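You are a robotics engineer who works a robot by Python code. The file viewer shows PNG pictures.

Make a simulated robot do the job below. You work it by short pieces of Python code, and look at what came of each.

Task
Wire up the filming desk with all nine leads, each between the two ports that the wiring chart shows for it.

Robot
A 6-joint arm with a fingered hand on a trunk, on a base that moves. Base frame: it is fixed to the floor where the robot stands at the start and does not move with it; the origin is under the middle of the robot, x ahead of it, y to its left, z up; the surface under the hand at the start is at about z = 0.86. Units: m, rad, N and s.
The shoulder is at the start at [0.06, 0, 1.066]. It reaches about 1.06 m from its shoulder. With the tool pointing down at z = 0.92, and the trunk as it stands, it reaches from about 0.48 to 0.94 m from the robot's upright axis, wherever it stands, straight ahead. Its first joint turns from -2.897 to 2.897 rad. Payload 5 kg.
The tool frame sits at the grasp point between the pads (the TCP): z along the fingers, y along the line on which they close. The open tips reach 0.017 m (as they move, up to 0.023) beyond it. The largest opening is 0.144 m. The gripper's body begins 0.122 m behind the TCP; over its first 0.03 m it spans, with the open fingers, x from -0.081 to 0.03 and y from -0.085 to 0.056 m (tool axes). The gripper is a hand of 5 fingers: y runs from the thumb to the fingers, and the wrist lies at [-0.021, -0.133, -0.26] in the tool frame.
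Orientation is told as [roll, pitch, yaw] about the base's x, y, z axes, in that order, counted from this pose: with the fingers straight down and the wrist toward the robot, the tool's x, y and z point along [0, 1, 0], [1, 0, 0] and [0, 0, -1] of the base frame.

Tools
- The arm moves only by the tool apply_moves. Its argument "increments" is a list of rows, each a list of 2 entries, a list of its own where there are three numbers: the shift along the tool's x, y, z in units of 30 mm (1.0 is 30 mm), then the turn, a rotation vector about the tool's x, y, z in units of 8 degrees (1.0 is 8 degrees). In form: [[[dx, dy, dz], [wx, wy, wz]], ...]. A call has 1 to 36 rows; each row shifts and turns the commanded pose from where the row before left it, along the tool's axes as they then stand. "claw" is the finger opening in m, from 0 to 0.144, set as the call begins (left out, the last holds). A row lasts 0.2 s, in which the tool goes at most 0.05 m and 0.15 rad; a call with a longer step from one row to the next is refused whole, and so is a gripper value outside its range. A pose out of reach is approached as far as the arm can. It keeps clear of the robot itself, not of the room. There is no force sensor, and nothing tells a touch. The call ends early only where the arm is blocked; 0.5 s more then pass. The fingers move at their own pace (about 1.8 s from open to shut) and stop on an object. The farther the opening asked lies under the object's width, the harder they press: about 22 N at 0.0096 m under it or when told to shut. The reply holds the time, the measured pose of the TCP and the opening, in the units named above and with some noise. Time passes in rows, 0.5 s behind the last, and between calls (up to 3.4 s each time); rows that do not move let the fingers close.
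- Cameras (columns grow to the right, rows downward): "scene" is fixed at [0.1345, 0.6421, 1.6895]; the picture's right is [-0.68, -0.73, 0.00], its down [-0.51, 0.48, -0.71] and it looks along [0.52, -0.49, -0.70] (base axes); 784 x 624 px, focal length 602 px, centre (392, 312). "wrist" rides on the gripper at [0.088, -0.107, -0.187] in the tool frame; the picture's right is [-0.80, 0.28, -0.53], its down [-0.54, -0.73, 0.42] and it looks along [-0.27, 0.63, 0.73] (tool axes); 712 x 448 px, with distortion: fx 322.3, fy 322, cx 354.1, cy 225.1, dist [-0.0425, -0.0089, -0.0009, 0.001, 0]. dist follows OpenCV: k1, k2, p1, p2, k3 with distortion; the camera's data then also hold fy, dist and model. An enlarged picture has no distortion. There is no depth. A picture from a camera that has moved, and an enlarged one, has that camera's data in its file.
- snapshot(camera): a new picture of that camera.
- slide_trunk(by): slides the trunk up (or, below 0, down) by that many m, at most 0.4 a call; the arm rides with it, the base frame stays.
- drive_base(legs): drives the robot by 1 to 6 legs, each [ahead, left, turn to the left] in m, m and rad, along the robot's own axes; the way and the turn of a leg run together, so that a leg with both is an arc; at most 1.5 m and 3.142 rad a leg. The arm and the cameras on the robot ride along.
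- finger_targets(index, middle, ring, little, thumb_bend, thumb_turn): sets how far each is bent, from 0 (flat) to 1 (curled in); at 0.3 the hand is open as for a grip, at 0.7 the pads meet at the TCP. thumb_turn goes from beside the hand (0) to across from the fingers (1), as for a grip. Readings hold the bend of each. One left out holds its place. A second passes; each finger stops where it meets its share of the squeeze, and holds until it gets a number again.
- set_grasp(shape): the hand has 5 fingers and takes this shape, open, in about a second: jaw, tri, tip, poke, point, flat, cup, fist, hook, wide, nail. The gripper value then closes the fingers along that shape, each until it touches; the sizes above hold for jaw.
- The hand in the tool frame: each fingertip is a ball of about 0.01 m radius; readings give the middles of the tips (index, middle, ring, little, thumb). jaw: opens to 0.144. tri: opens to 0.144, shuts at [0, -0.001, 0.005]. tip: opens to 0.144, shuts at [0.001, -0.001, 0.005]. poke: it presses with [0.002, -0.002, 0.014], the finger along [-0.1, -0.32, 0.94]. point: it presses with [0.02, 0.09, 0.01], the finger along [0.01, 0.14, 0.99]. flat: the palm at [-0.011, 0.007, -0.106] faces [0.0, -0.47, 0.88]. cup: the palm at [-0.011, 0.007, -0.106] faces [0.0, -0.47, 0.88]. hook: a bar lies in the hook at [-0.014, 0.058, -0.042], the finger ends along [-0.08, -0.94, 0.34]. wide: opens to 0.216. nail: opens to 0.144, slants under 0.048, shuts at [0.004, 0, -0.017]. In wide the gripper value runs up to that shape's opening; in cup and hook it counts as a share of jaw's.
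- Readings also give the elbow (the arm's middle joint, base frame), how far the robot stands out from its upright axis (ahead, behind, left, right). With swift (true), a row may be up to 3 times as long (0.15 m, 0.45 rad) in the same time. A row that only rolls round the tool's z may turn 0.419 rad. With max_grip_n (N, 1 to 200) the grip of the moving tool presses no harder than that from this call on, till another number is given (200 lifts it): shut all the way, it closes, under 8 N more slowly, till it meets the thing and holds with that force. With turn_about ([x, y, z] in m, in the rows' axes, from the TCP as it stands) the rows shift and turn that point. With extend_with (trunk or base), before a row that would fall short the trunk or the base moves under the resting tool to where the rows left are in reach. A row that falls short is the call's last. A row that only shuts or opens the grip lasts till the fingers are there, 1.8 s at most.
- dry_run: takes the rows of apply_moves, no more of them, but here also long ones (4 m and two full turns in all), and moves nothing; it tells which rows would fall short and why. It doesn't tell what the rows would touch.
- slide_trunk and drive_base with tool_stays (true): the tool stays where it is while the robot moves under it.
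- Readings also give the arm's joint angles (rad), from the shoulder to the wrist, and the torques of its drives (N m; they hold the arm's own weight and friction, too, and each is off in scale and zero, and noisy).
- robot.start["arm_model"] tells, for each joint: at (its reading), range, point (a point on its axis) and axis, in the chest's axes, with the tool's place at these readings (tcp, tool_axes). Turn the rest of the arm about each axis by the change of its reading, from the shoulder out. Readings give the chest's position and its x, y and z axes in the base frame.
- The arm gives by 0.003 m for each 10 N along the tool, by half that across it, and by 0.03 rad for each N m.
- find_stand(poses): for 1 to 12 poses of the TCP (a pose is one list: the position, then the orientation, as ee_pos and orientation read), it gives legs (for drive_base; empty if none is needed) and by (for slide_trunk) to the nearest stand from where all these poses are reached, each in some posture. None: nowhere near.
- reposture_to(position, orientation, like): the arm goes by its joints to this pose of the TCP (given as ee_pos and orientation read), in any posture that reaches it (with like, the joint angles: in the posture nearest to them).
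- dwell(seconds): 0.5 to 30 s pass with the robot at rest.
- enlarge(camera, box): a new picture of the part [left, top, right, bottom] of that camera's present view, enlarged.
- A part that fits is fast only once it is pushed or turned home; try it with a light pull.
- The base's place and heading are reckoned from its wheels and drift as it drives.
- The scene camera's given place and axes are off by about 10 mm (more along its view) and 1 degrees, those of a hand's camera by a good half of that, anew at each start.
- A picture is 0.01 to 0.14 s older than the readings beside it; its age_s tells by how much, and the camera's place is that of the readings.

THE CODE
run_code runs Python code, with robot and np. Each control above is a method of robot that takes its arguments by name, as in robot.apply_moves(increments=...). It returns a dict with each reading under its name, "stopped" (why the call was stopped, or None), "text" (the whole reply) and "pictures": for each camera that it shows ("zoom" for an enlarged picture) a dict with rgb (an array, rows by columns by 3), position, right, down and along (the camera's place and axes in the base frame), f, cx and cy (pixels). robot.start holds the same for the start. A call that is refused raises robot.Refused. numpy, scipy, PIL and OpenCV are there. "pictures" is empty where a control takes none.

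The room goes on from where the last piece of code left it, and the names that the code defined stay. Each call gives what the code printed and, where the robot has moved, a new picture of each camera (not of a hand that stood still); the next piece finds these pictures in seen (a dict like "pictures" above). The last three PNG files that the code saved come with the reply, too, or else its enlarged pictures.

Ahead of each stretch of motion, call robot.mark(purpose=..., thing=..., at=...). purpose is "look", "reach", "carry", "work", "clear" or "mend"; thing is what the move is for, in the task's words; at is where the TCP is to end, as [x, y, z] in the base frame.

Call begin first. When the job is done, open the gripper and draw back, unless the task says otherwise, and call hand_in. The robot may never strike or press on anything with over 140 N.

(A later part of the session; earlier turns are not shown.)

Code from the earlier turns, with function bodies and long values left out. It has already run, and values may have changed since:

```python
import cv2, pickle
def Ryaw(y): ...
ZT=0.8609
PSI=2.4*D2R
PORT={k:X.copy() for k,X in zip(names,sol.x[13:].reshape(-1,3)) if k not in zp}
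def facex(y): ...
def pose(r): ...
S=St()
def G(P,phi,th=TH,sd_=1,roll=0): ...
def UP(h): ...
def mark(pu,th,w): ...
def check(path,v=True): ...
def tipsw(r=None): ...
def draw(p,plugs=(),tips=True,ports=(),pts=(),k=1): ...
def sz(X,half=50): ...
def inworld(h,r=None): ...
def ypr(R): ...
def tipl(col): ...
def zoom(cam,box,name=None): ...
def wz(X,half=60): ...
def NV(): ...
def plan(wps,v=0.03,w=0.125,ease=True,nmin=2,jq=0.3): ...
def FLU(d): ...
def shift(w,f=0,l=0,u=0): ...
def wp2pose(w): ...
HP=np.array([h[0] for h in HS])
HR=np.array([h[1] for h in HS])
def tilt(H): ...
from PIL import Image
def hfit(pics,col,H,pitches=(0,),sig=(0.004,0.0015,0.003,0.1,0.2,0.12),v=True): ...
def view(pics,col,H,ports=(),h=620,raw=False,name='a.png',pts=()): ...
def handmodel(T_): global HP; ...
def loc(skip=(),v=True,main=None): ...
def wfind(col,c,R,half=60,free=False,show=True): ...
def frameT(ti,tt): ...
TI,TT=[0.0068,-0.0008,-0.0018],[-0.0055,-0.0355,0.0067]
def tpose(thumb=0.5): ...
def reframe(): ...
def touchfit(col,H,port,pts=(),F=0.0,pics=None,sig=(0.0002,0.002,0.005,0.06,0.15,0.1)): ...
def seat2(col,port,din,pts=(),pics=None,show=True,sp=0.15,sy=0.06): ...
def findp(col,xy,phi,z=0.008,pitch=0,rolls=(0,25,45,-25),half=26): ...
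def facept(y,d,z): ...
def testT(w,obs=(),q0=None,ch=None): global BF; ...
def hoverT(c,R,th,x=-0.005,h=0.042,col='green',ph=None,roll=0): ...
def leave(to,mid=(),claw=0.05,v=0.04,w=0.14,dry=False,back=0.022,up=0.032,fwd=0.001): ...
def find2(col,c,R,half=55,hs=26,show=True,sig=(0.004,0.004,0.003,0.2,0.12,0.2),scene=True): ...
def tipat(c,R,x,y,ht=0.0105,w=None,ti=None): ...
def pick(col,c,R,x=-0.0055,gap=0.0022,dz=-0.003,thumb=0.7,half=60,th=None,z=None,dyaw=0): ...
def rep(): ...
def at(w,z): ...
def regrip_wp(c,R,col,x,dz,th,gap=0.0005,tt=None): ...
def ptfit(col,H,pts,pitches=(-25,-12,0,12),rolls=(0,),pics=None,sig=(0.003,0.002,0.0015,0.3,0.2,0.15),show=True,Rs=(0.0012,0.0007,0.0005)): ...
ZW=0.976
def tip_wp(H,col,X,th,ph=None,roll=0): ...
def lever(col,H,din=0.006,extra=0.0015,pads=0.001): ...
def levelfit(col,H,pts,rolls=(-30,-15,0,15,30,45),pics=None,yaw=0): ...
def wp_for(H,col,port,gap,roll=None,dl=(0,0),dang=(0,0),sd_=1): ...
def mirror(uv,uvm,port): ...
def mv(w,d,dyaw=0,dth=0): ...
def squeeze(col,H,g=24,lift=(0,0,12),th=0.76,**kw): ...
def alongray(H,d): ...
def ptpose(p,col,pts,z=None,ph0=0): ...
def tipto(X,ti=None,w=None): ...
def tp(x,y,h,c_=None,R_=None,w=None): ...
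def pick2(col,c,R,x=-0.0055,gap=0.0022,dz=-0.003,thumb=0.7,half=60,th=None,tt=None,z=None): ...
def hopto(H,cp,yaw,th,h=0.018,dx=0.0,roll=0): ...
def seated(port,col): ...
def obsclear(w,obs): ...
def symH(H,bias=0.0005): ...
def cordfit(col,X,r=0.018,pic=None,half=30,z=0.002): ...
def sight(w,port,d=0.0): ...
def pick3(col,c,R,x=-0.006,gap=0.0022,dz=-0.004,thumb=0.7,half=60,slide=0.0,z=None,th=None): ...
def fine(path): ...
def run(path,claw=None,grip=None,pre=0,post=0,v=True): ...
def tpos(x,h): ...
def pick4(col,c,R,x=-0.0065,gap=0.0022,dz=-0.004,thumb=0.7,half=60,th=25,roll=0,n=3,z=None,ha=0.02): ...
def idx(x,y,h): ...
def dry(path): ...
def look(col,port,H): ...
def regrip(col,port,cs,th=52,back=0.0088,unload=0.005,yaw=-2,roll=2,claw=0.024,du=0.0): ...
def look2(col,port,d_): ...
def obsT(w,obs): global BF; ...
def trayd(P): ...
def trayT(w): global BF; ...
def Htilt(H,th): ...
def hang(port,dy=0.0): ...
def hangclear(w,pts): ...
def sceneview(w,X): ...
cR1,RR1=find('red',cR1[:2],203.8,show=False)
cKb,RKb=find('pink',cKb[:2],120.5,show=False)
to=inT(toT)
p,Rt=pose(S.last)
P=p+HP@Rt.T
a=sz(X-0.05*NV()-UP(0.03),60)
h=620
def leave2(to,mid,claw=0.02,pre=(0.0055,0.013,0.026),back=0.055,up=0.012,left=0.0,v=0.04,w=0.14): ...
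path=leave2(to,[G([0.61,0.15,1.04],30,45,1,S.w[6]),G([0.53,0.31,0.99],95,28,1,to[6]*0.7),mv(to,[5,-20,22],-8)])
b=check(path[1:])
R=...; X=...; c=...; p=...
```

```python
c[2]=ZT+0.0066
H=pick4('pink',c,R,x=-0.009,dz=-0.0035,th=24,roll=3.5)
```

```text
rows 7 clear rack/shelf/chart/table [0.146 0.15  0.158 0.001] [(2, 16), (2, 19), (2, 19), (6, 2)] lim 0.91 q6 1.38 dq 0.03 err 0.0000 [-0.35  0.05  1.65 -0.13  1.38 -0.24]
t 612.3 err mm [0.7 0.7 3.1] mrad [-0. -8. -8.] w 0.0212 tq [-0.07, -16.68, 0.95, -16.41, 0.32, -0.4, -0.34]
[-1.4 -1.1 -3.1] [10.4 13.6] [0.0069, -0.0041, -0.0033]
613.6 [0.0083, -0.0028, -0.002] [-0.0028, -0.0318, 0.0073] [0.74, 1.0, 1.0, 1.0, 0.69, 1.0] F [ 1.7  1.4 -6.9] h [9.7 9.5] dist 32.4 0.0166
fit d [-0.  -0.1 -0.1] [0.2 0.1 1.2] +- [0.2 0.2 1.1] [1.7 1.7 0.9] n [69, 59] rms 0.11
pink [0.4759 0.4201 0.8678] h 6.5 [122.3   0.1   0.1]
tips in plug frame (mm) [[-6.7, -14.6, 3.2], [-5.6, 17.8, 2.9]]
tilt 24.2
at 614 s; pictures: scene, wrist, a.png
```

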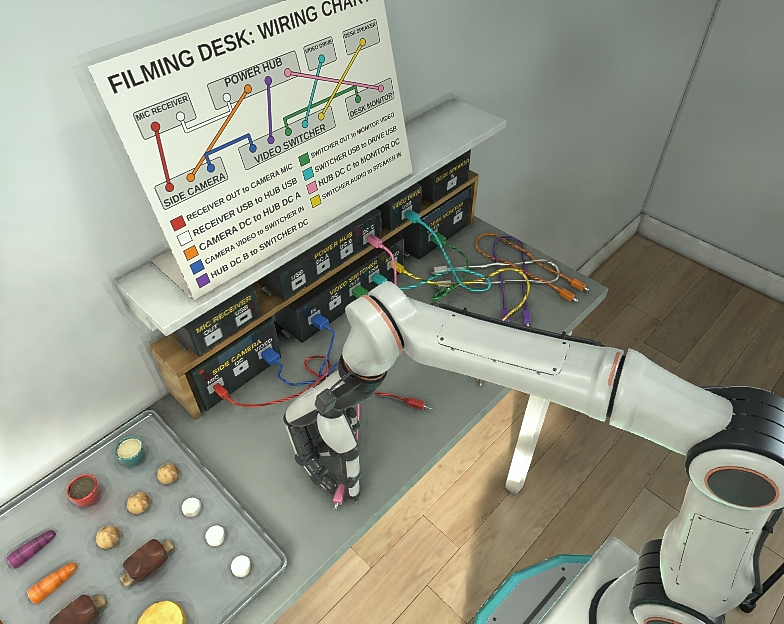

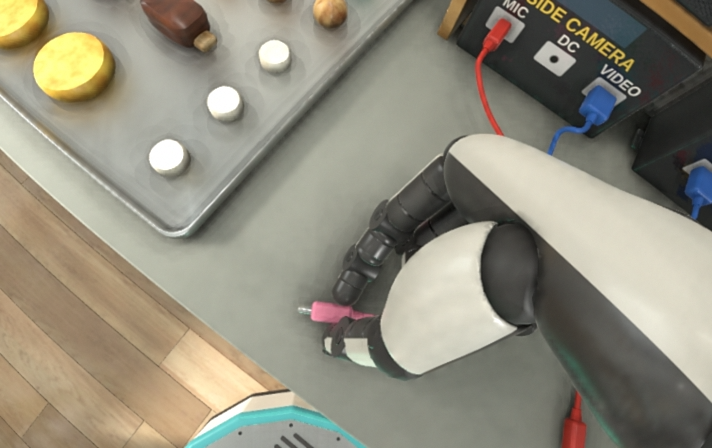

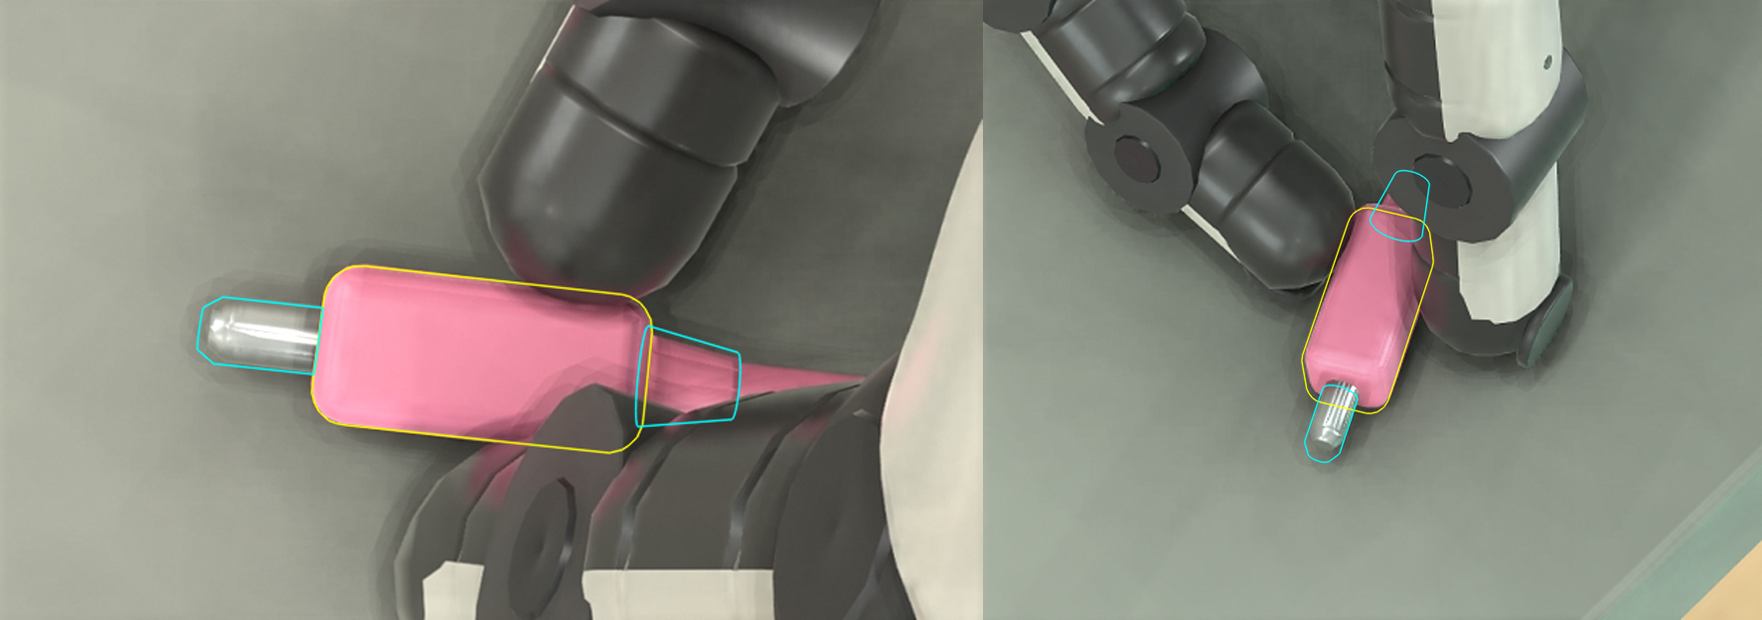

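```python
reframe();print(S.w,tilt(H))
def hoppath(wc,hz=0.042,end=0.011,v=0.03,w=0.11,via=None):
    w0=S.w.copy();first=[mv(w0,[0,0,3]),mv(w0,[0,0,6]),mv(w0,[0,0,13])];S.w=first[-1]
    try:
        a=w0+(wc-w0)*0.12;a[2]=ZT+hz-0.006;b=w0+(wc-w0)*0.88;b[2]=ZT+hz;b[4]=wc[4]-3
        path=first+plan([a]+list(via or [])+[b,mv(wc,[0,0,1000*end])],v=v,w=w)
    finally: S.w=w0
    return path
wc=hopto(H,cR1,54,40,h=0.019,roll=-2);print(wc)
path=hoppath(wc);b=check(path+[wc])
if dry(path+[wc]):
    mark('work',S.thing,wc);S.h0=S.last;run(path);rep()
    c,R=inworld(H);pics=[wz(c,60),sz(c,36)]
    H=hfit(pics,'pink',H,pitches=(-12,0,12),sig=(0.002,0.002,0.002,0.3,0.08,0.12));view(pics,'pink',H)
    print(((tipsw()[[0,4]]-cR1)@RR1*1000).round(1))
```

```text
[  0.4805   0.4141   0.8672 120.7545  24.359    1.      -0.415 ] 24.401534809270515
[ 0.5126  0.2242  0.8802 51.9074 40.      1.     -2.    ]
rows 17 clear rack/shelf/chart/table [0.146 0.151 0.159 0.001] [(0, 16), (2, 19), (2, 19), (16, 11)] lim 0.44 q6 1.01 dq 0.09 err 0.0000 [ 0.09 -0.39  2.12 -0.04  1.01  0.64]
dry: every row is in reach
t 617.4 err mm [-3.1  0.3  0.1] mrad [ 7. -6. -4.] w 0.0127 tq [-0.54, -8.61, 0.7, -19.26, 0.45, -1.23, -0.22]
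617.4 [0.008, 0.0021, -0.0003] [-0.0041, -0.0217, 0.0059] [0.73, 1.0, 1.0, 1.0, 0.7, 1.0] F [ 3.5  1.  -0.9] h [27.4 25.9] dist 27.4 0.0127
starts [(0.79, [60.7, -11.7, -1.1]), (0.8, [61.4, -11.0, -7.0]), (0.77, [59.5, -6.9, -7.1])]
plug [0.5164 0.2256 0.888 ] [ 61.4 -11.   -7. ] tilt in hand 29.1
tips in plug frame (mm) [[-7.0, -14.5, 0.2], [-5.9, 12.8, 1.8]]
[[-7.1 16.  21.1]
 [ 8.6 -6.4 19.6]]
at 617 s; pictures: scene, wrist, a.png
```

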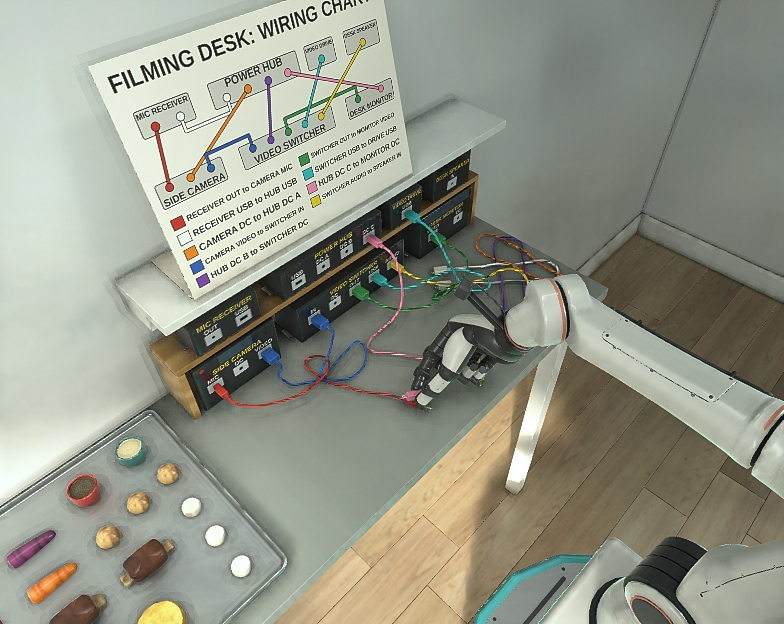

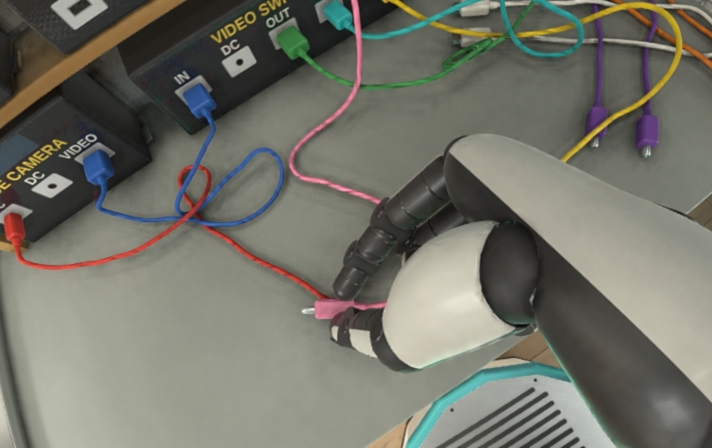

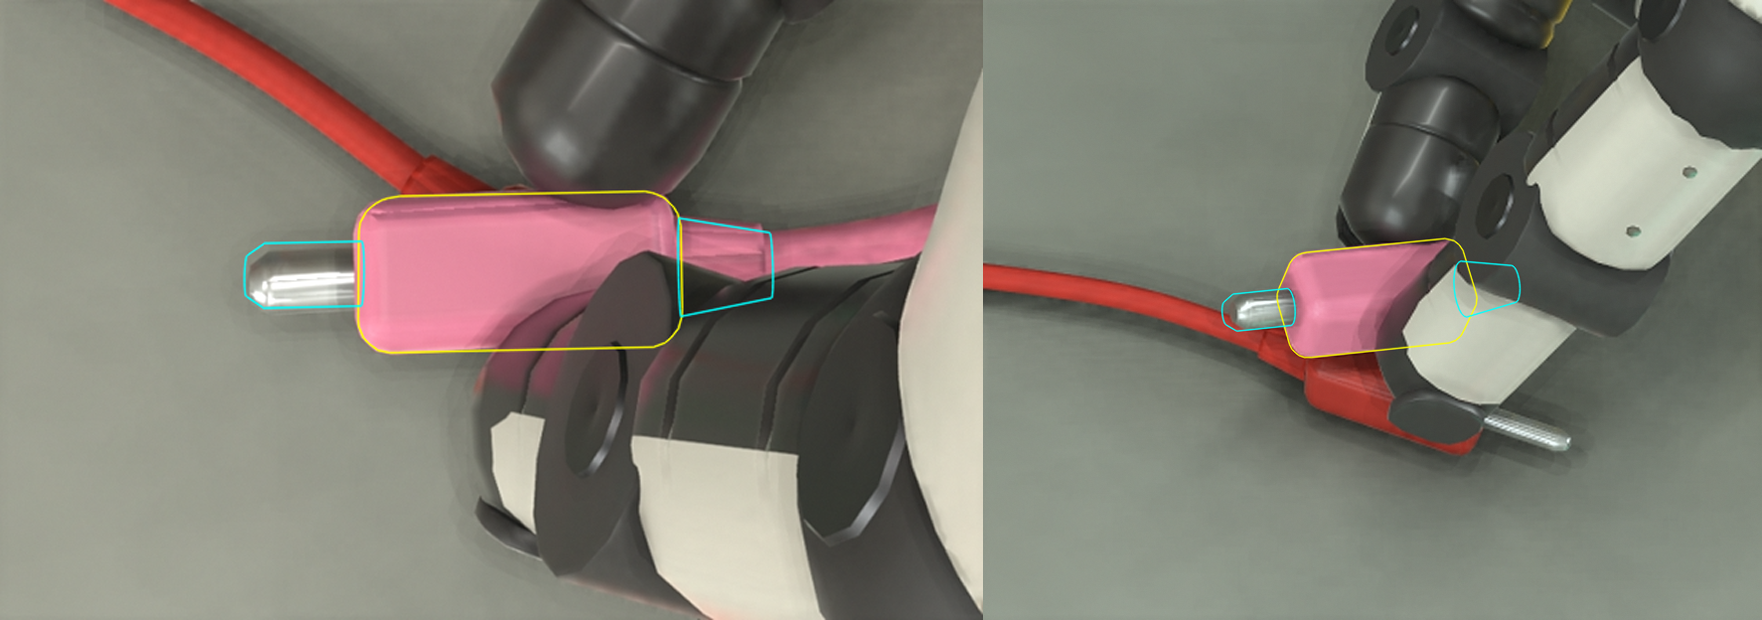

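```python
reframe()
def presspath(H,cp,yaw,th,h,roll=0,dz=-0.0015,dx=0.0):
    e=pose(S.last)[0]-S.p;w=hopto(H,cp,yaw,th,h=h,roll=roll,dx=dx);w[:2]-=e[:2];w[2]+=dz
    a=S.w+(w-S.w)*0.6;a[2]=S.w[2]-0.0005;b=w.copy();b[2]=S.w[2]+0.35*(w[2]-S.w[2]);c_=w.copy();c_[2]=S.w[2]+0.75*(w[2]-S.w[2])
    return [a,b,c_,w]
for yaw,th in((48,41),(48,39.5),(50,38)):
    path=presspath(H,cR1,yaw,th,0.0188,roll=-2);check(path)
    if dry(path): break
print(yaw,th,S.w,path[-1])
```

```text
rows 4 clear rack/shelf/chart/table [0.203 0.216 0.221 0.003] [(0, 3), (0, 18), (3, 18), (3, 11)] lim 0.42 q6 1.01 dq 0.27 err 0.0000 [-0.03 -0.44  2.15 -0.26  1.01  1.08]
dry: every row is in reach
48 41 [ 0.517   0.2192  0.8877 58.6605 41.2453  1.     -3.0503] [ 0.5158  0.2239  0.8785 46.312  41.      1.     -2.    ]
at 617 s; pictures: scene, wrist
```

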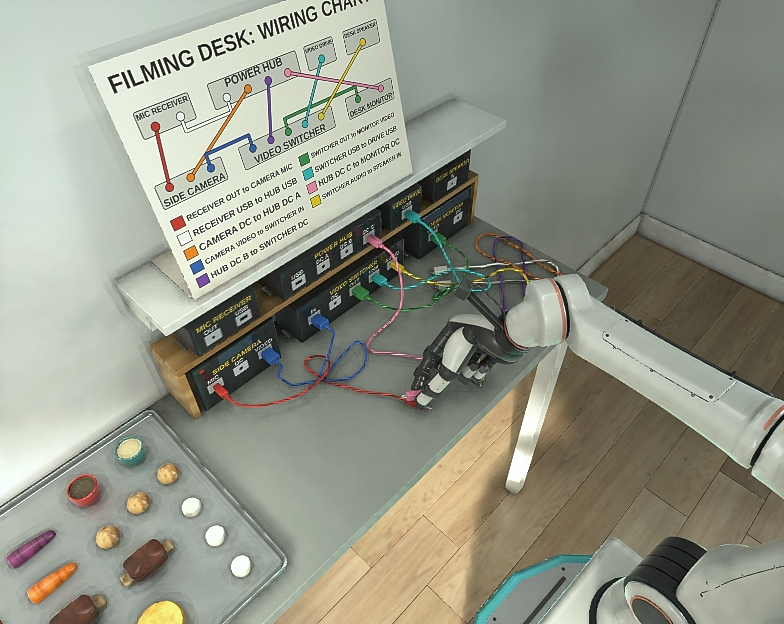

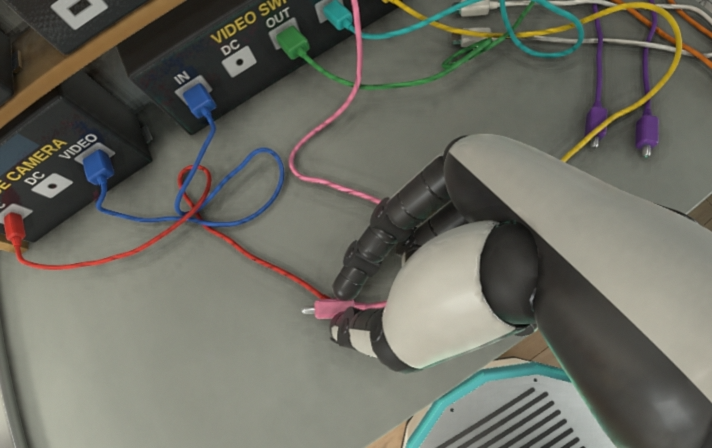

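```python
S.h0=S.last;run(path);rep()
c,R=inworld(H);pics=[wz(c,60),sz(c,36)]
H=hfit(pics,'pink',H,pitches=(-12,0,12),sig=(0.002,0.002,0.002,0.3,0.08,0.12));view(pics,'pink',H)
print(((tipsw()[[0,4]]-cR1)@RR1*1000).round(1))
```

```text
t 618.4 err mm [-2.5  0.6  4. ] mrad [-2. -7.  7.] w 0.0117 tq [0.14, -5.33, 1.01, -15.87, -0.62, -0.75, -0.58]
618.4 [0.0079, 0.0016, -0.0016] [-0.0035, -0.0222, 0.0064] [0.73, 1.0, 1.0, 1.0, 0.7, 1.0] F [-0.3 -2.7 -6.4] h [23.  20.9] dist 27.6 0.0117
starts [(0.79, [50.8, -14.3, -5.5]), (0.79, [48.0, -8.7, -5.5]), (0.78, [46.7, -4.5, -5.7])]
plug [0.5171 0.2302 0.8834] [48.  -8.7 -5.5] tilt in hand 32.4
tips in plug frame (mm) [[-7.8, -14.5, 0.7], [-5.8, 13.0, 0.9]]
[[ -5.2  12.7  16.7]
 [  4.1 -13.2  14.6]]
at 618 s; pictures: scene, wrist, a.png
```

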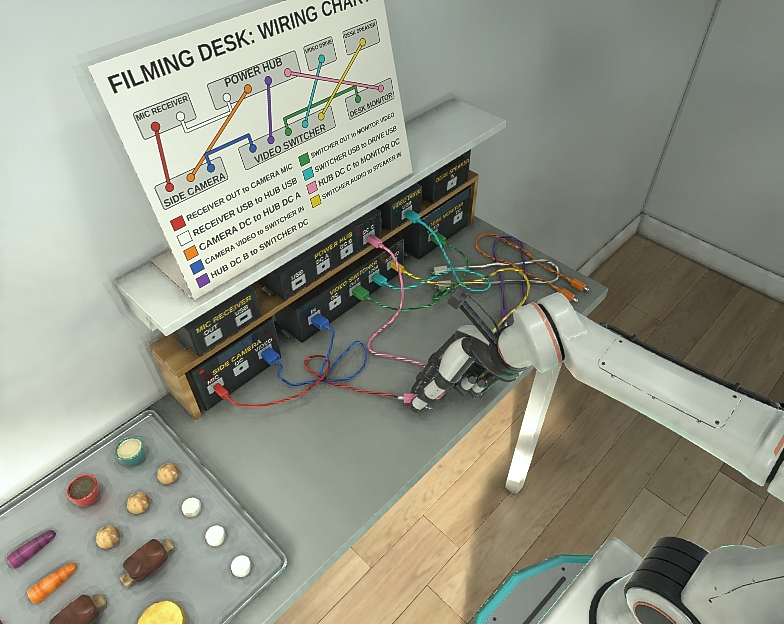

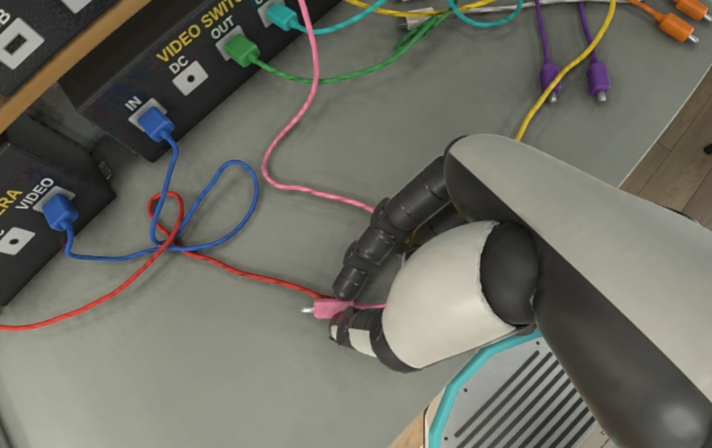

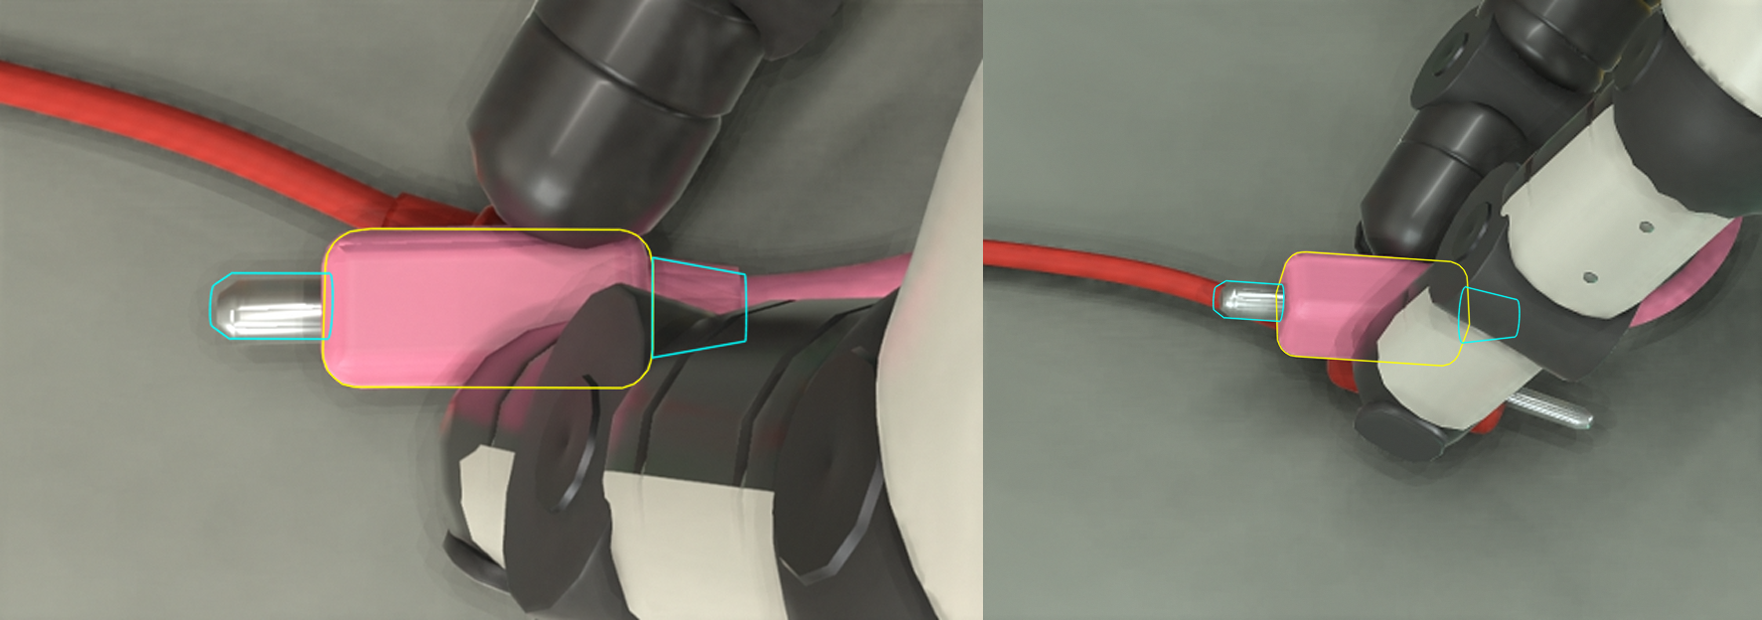

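```python
w=mv(S.w,[0,0,-3.0],0,-0.8);w[6]-=1
r=run([(S.w+w)/2,w]);rep()
c,R=inworld(H);pics=[wz(c,60),sz(c,36)]
H=hfit(pics,'pink',H,pitches=(-6,0,6,12),sig=(0.002,0.002,0.002,0.3,0.08,0.12));view(pics,'pink',H)
```

```text
t 618.9 err mm [-2.1  0.8  6.4] mrad [21. -4.  8.] w 0.0116 tq [0.09, -4.65, 0.59, -14.73, -0.87, -0.76, -0.52]
618.9 [0.0075, 0.0002, -0.0006] [-0.0035, -0.0222, 0.0064] [0.73, 1.0, 1.0, 1.0, 0.7, 1.0] F [ 0.9 -3.2 -8.5] h [22.2 20.5] dist 25.9 0.0116
starts [(0.77, [48.1, -9.4, -5.3]), (0.77, [47.0, -7.1, -5.2]), (0.78, [46.2, -4.8, -5.4]), (0.77, [45.7, -3.1, -5.4])]
plug [0.5171 0.2302 0.8837] [46.2 -4.8 -5.4] tilt in hand 36.4
tips in plug frame (mm) [[-6.5, -13.1, -1.0], [-5.8, 12.8, -0.3]]
at 619 s; pictures: scene, wrist, a.png
```

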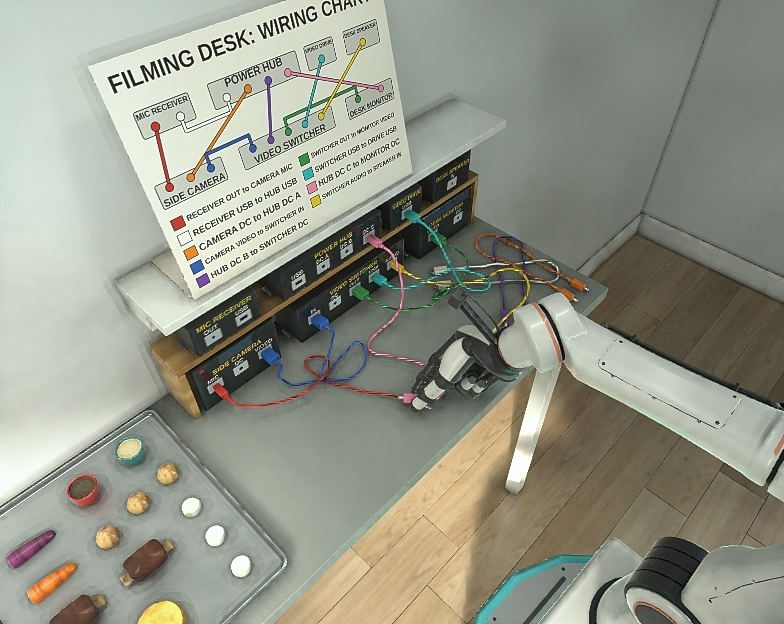

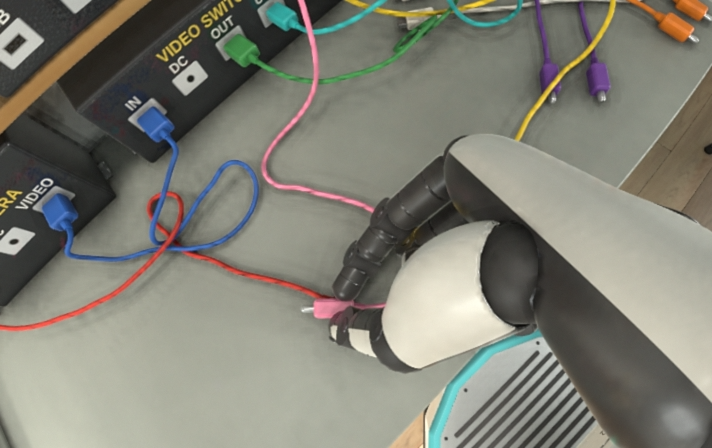

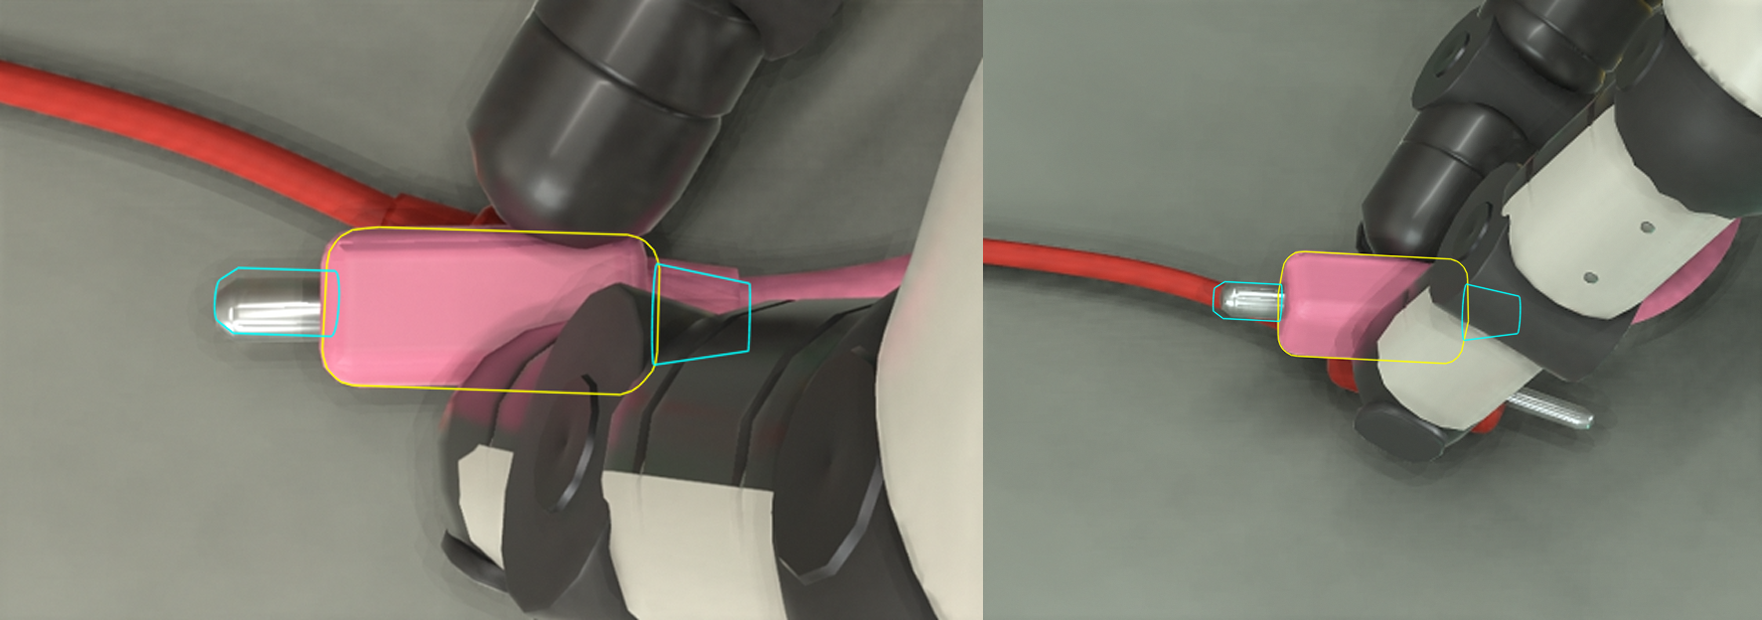

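```python
mark('carry',S.thing,mv(S.w,[8,0,28]))
H=squeeze('pink',H,lift=(8,0,28),n=2)
```

```text
t 619.8 err mm [-4.1 -0.9  3.5] mrad [11. -5.  7.] w 0.0102 tq [-0.23, -8.04, 0.42, -18.55, -0.42, -1.59, -0.24]
619.8 [0.0078, 0.0047, 0.0007] [-0.0029, -0.0171, 0.0063] [0.72, 1.0, 1.0, 1.0, 0.7, 1.0] F [ 1.4 -2.9 -1.7] h [44.6 43.7] dist 24.9 0.0102
620.6 [0.0098, 0.0124, 0.0033] [-0.0015, -0.0107, 0.0038] [0.7, 1.0, 1.0, 1.0, 0.7, 1.0] F [ 1.6 -2.6 -0.9] h [40.7 43.7] dist 25.7 0.0108
starts [(0.8, [50.9, -5.1, 17.1]), (0.78, [50.3, -3.6, 18.7])]
plug [0.5281 0.2236 0.9034] [50.9 -5.1 17.1] tilt in hand 35.7
tips in plug frame (mm) [[-6.3, -16.3, 4.0], [-7.3, 9.0, -0.5]]
at 621 s; pictures: scene, wrist, a.png
```

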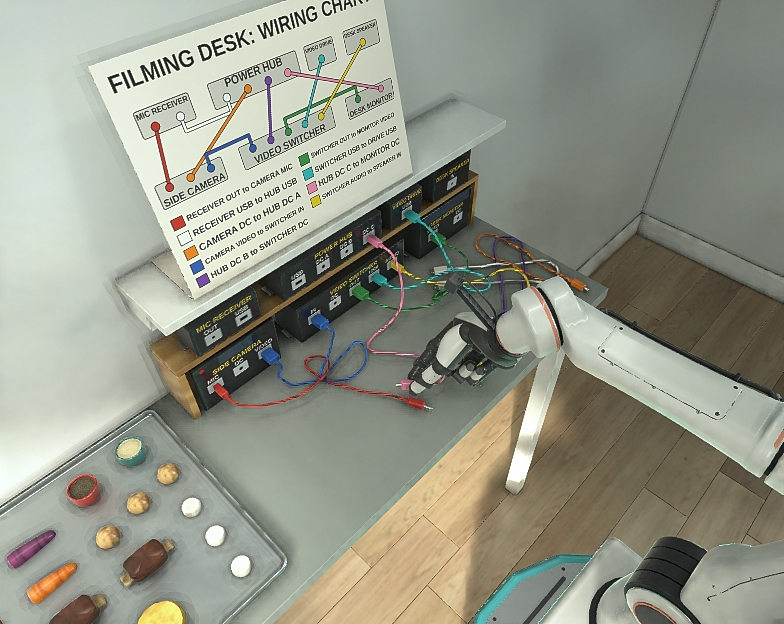

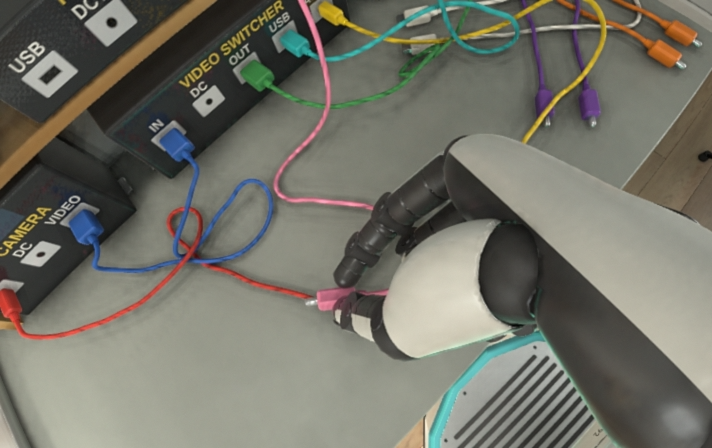

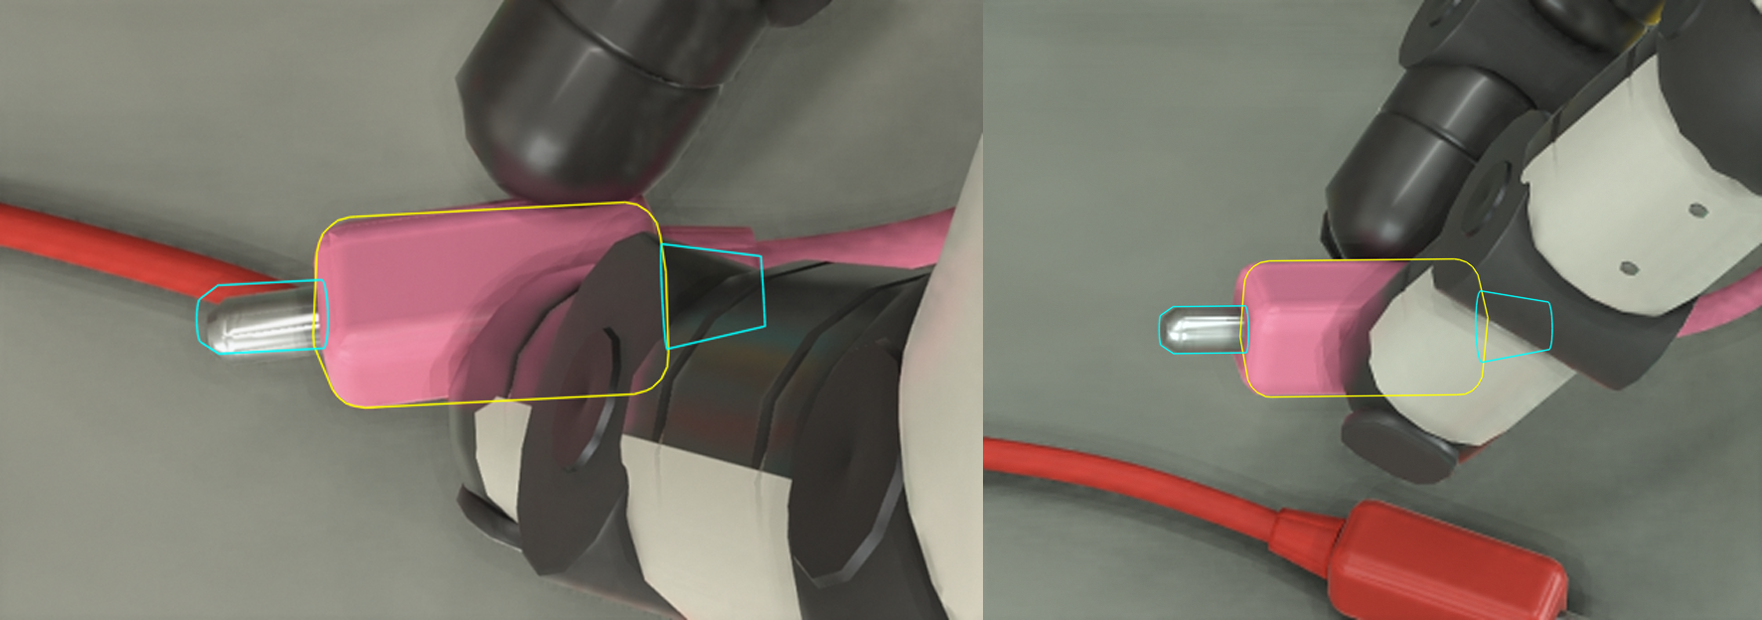

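```python
H=ptfit('pink',H,[((-22,0,0),(755,260)),((23.5,0,0),(208,331)),((23.5,0,0),(1166,328))],pitches=(-8,0,8),rolls=(0,12),sig=(0.003,0.002,0.002,0.4,0.2,0.2))
reframe();print(S.w,tilt(H))
for th in(None,45,50):
  for ro in(-20,0,15):
    w=wp_for(H if th is None else Htilt(H,th),'pink','mon_dc',-0.009,roll=ro);print(w.round(3),sight(w,'mon_dc'),sceneview(w,PORT['mon_dc']),obsclear(w,[seated('mon_vid','green')]));check([w])
```

```text
[(0.72, np.float64(28.0), 2.0), (0.72, np.float64(28.0), 2.0), (0.72, np.float64(28.0), 2.0), (0.72, np.float64(28.0), 2.0), (0.72, np.float64(28.1), 2.0), (0.73, np.float64(28.1), 2.0)]
plug [0.5291 0.2232 0.902 ] [ 56.  -12.3   5.8] tilt 28.1
tips in plug frame (mm) [[-7.7, -14.8, 3.1], [-6.2, 10.9, 3.2]]
[ 0.5311  0.2167  0.8999 53.3667 40.3197  1.      6.7053] 29.18136399605296
[  0.745  -0.155   0.911  -1.286  30.45    1.    -20.   ] (-0.039, array([-0.005,  0.129,  0.198])) (-0.03, 19) [('green', 0.0192, 5)]
rows 1 clear rack/shelf/chart/table [ 0.007 -0.015 -0.018  0.048] [(0, 5), (0, 18), (0, 18), (0, 5)] lim 1.20 q6 1.44 dq 1.05 err 0.0000 [ 0.16  0.42  1.24 -1.33  1.44  1.8 ]
[ 0.745 -0.157  0.911 -1.062 29.181  1.     0.   ] (-0.04, array([-0.005,  0.053,  0.23 ])) (0.007, 6) [('green', 0.0323, 5)]
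rows 1 clear rack/shelf/chart/table [0.007 0.013 0.019 0.05 ] [(0, 5), (0, 67), (0, 66), (0, 2)] lim 0.92 q6 1.61 dq 1.12 err 0.0000 [ 0.29  0.52  0.96 -0.98  1.61  1.45]
[ 0.745 -0.157  0.91  -1.185 28.248  1.    15.   ] (-0.04, array([-0.005, -0.008,  0.236])) (0.028, 6) [('green', 0.043, 5)]
rows 1 clear rack/shelf/chart/table [0.007 0.016 0.045 0.043] [(0, 5), (0, 8), (0, 62), (0, 2)] lim 0.60 q6 1.91 dq 1.44 err 0.0000 [ 0.39  0.68  0.64 -0.83  1.91  1.17]
[  0.745  -0.155   0.911  -1.286  46.268   1.    -20.   ] (0.023, array([-0.067,  0.131,  0.192])) (-0.006, 33) [('green', 0.0196, 5)]
rows 1 clear rack/shelf/chart/table [0.009 0.013 0.022 0.034] [(0, 1), (0, 18), (0, 18), (0, 13)] lim 0.75 q6 1.02 dq 1.21 err 0.0000 [ 0.2   0.25  1.57 -1.33  1.02  2.25]
[ 0.745 -0.157  0.911 -1.062 45.     1.     0.   ] (0.013, array([-0.067,  0.057,  0.226])) (0.003, 6) [('green', 0.0313, 5)]
rows 1 clear rack/shelf/chart/table [0.009 0.027 0.059 0.036] [(0, 1), (0, 18), (0, 18), (0, 13)] lim 1.17 q6 1.10 dq 0.79 err 0.0000 [ 0.32  0.3   1.37 -0.8   1.1   1.83]
[ 0.745 -0.157  0.91  -1.185 44.066  1.    15.   ] (0.012, array([-0.067, -0.003,  0.233])) (0.023, 6) [('green', 0.0413, 5)]
rows 1 clear rack/shelf/chart/table [0.009 0.034 0.09  0.032] [(0, 1), (0, 18), (0, 65), (0, 11)] lim 1.15 q6 1.29 dq 0.90 err 0.0000 [ 0.42  0.38  1.18 -0.52  1.29  1.58]
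[  0.745  -0.155   0.911  -1.286  51.268   1.    -20.   ] (0.045, array([-0.086,  0.13 ,  0.187])) (0.001, 6) [('green', 0.02, 5)]
rows 1 clear rack/shelf/chart/table [0.009 0.033 0.043 0.026] [(0, 1), (0, 18), (0, 18), (0, 13)] lim 0.59 q6 0.90 dq 1.37 err 0.0000 [ 0.22  0.21  1.66 -1.37  0.9   2.41]
[ 0.745 -0.157  0.911 -1.062 50.     1.     0.   ] (0.031, array([-0.086,  0.058,  0.22 ])) (0.005, 6) [('green', 0.031, 5)]
rows 1 clear rack/shelf/chart/table [0.009 0.04  0.072 0.027] [(0, 1), (0, 18), (0, 18), (0, 13)] lim 1.05 q6 0.95 dq 0.91 err 0.0000 [ 0.33  0.24  1.47 -0.77  0.95  1.95]
[ 0.745 -0.157  0.91  -1.185 49.066  1.    15.   ] (0.029, array([-0.086, -0.001,  0.228])) (0.022, 6) [('green', 0.0407, 5)]
rows 1 clear rack/shelf/chart/table [0.009 0.045 0.102 0.025] [(0, 1), (0, 18), (0, 66), (0, 11)] lim 1.26 q6 1.13 dq 0.77 err 0.0000 [ 0.43  0.32  1.31 -0.45  1.13  1.67]
at 621 s; pictures: a.png
```

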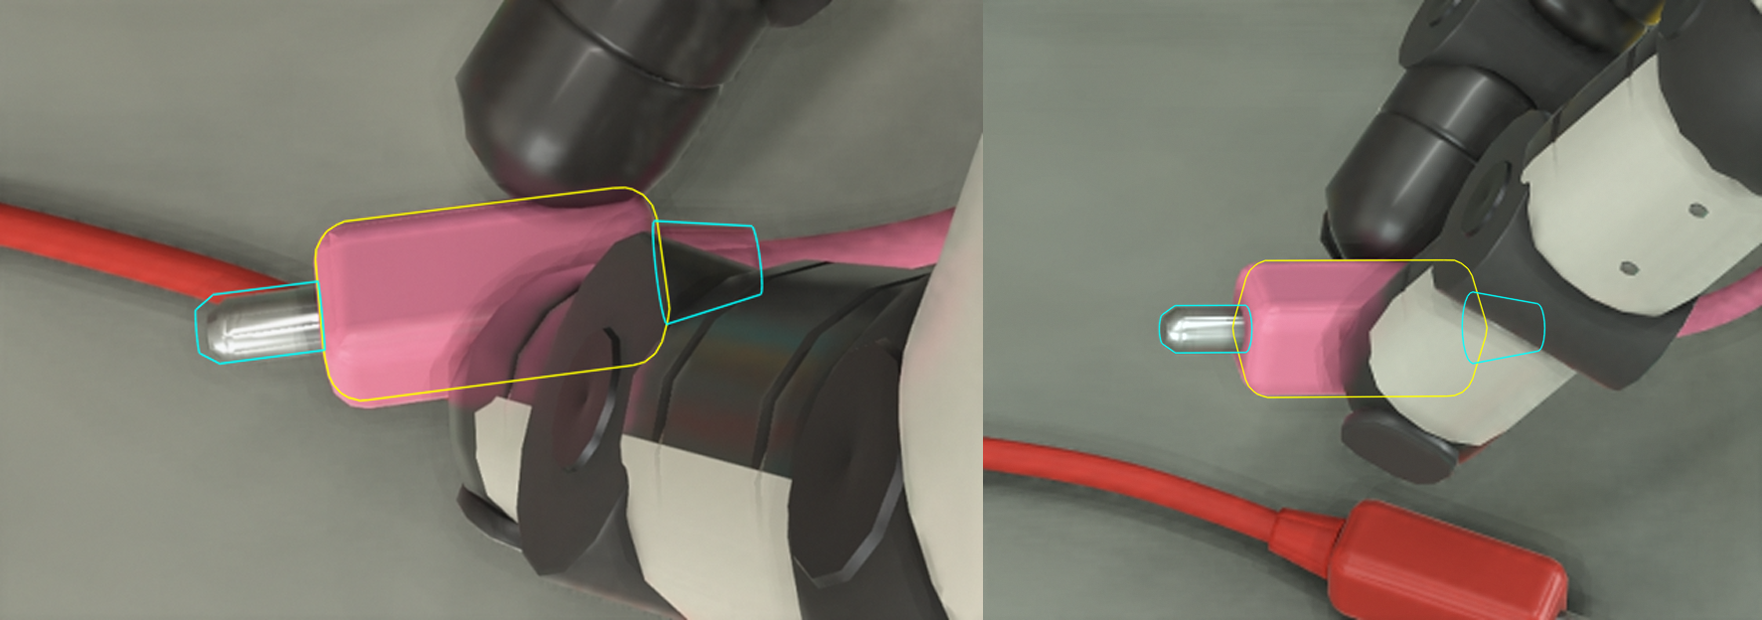

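```python
H=Htilt(H,31)
OBS=[seated('sw_in','blue'),seated('sw_out','green'),seated('hub_c','pink')]
wl=tip_wp(H,'pink',facept(0.215,0.016,ZW-0.010),53,roll=0);print(wl,ypr(wp2pose(wl)[1]@H[1]));print(obsclear(shift(wl,0.022),OBS),hangclear(shift(wl,0.02,0,0.015),hang('hub_c',0.02)));check([shift(wl,0.022)])
wps=[mv(S.w,[25,0,30],-8,1),G([0.63,0.212,0.965],14,47,1,1),shift(wl,-0.03,0.0,0.004),wl]
path=plan(wps,v=0.035,w=0.125);b=check(path)
if b[0][:3].min()>0.01 and dry(path):
    mark('carry',S.thing,wl);S.h0=S.last;run(path);rep()
    loc(main='hub_a');c,R=inworld(H);pics=[wz(c,60),sz(c,36)]
    H=hfit(pics,'pink',H,pitches=(-8,0,8),sig=(0.002,0.002,0.0015,0.3,0.08,0.1));view(pics,'pink',H)
    c,R=inworld(H);t=c+R@tipl('pink');print('tip d',facex(t[1])-t[0],'below shelf',ZW-t[2])
```

```text
[ 0.7057  0.2119  0.9574 -1.3348 53.      1.      0.    ] [  2.4 -22.   -1.7]
[('blue', 0.0348, 1), ('green', 0.0494, 9), ('pink', 0.0672, 3)] (0.058, 3)
rows 1 clear rack/shelf/chart/table [0.011 0.052 0.071 0.069] [(0, 1), (0, 7), (0, 18), (0, 13)] lim 0.60 q6 1.53 dq 1.36 err 0.0000 [-0.39  0.19  1.45 -1.23  1.53  2.4 ]
rows 11 clear rack/shelf/chart/table [0.033 0.069 0.087 0.043] [(10, 1), (10, 7), (10, 7), (0, 11)] lim 0.54 q6 1.11 dq 0.20 err 0.0000 [-0.4   0.13  1.52 -1.23  1.53  2.42]
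dry: every row is in reach
t 623.5 err mm [-1.   1.2  2.8] mrad [11. -4.  8.] w 0.0107 tq [-0.2, -19.98, 0.76, -17.3, -2.62, -1.16, -0.28]
623.5 [0.0088, 0.0146, 0.003] [-0.0015, -0.0104, 0.0043] [0.7, 1.0, 1.0, 1.0, 0.7, 1.0] F [-8.6 -3.3  9.6] h [97.5 98.7] dist 27.1 0.0107
loc d [-0.6 -0.9  1.5] [ 4.  4. -1.] +- [0.2 0.1 0.2] {'hub_usb': 0.11, 'hub_a': 0.0, 'sw_in': 0.02, 'sw_dc': 0.02, 'sw_out': 0.09, 'sw_usb': 0.02, 'hub_b': 0.01, 'hub_c': 0.04, 'drv_usb': 0.08}
starts [(0.67, [-3.3, -28.7, 12.1]), (0.73, [-5.1, -19.3, 14.6]), (0.79, [-6.1, -14.6, 16.5])]
plug [0.7118 0.2144 0.9611] [ -6.1 -14.6  16.5] tilt in hand 38.3
tips in plug frame (mm) [[-7.5, -16.4, 5.8], [-7.9, 9.9, -0.4]]
tip d 0.01673333619556372 below shelf 0.008848807615133625
at 623 s; pictures: scene, wrist, a.png
```

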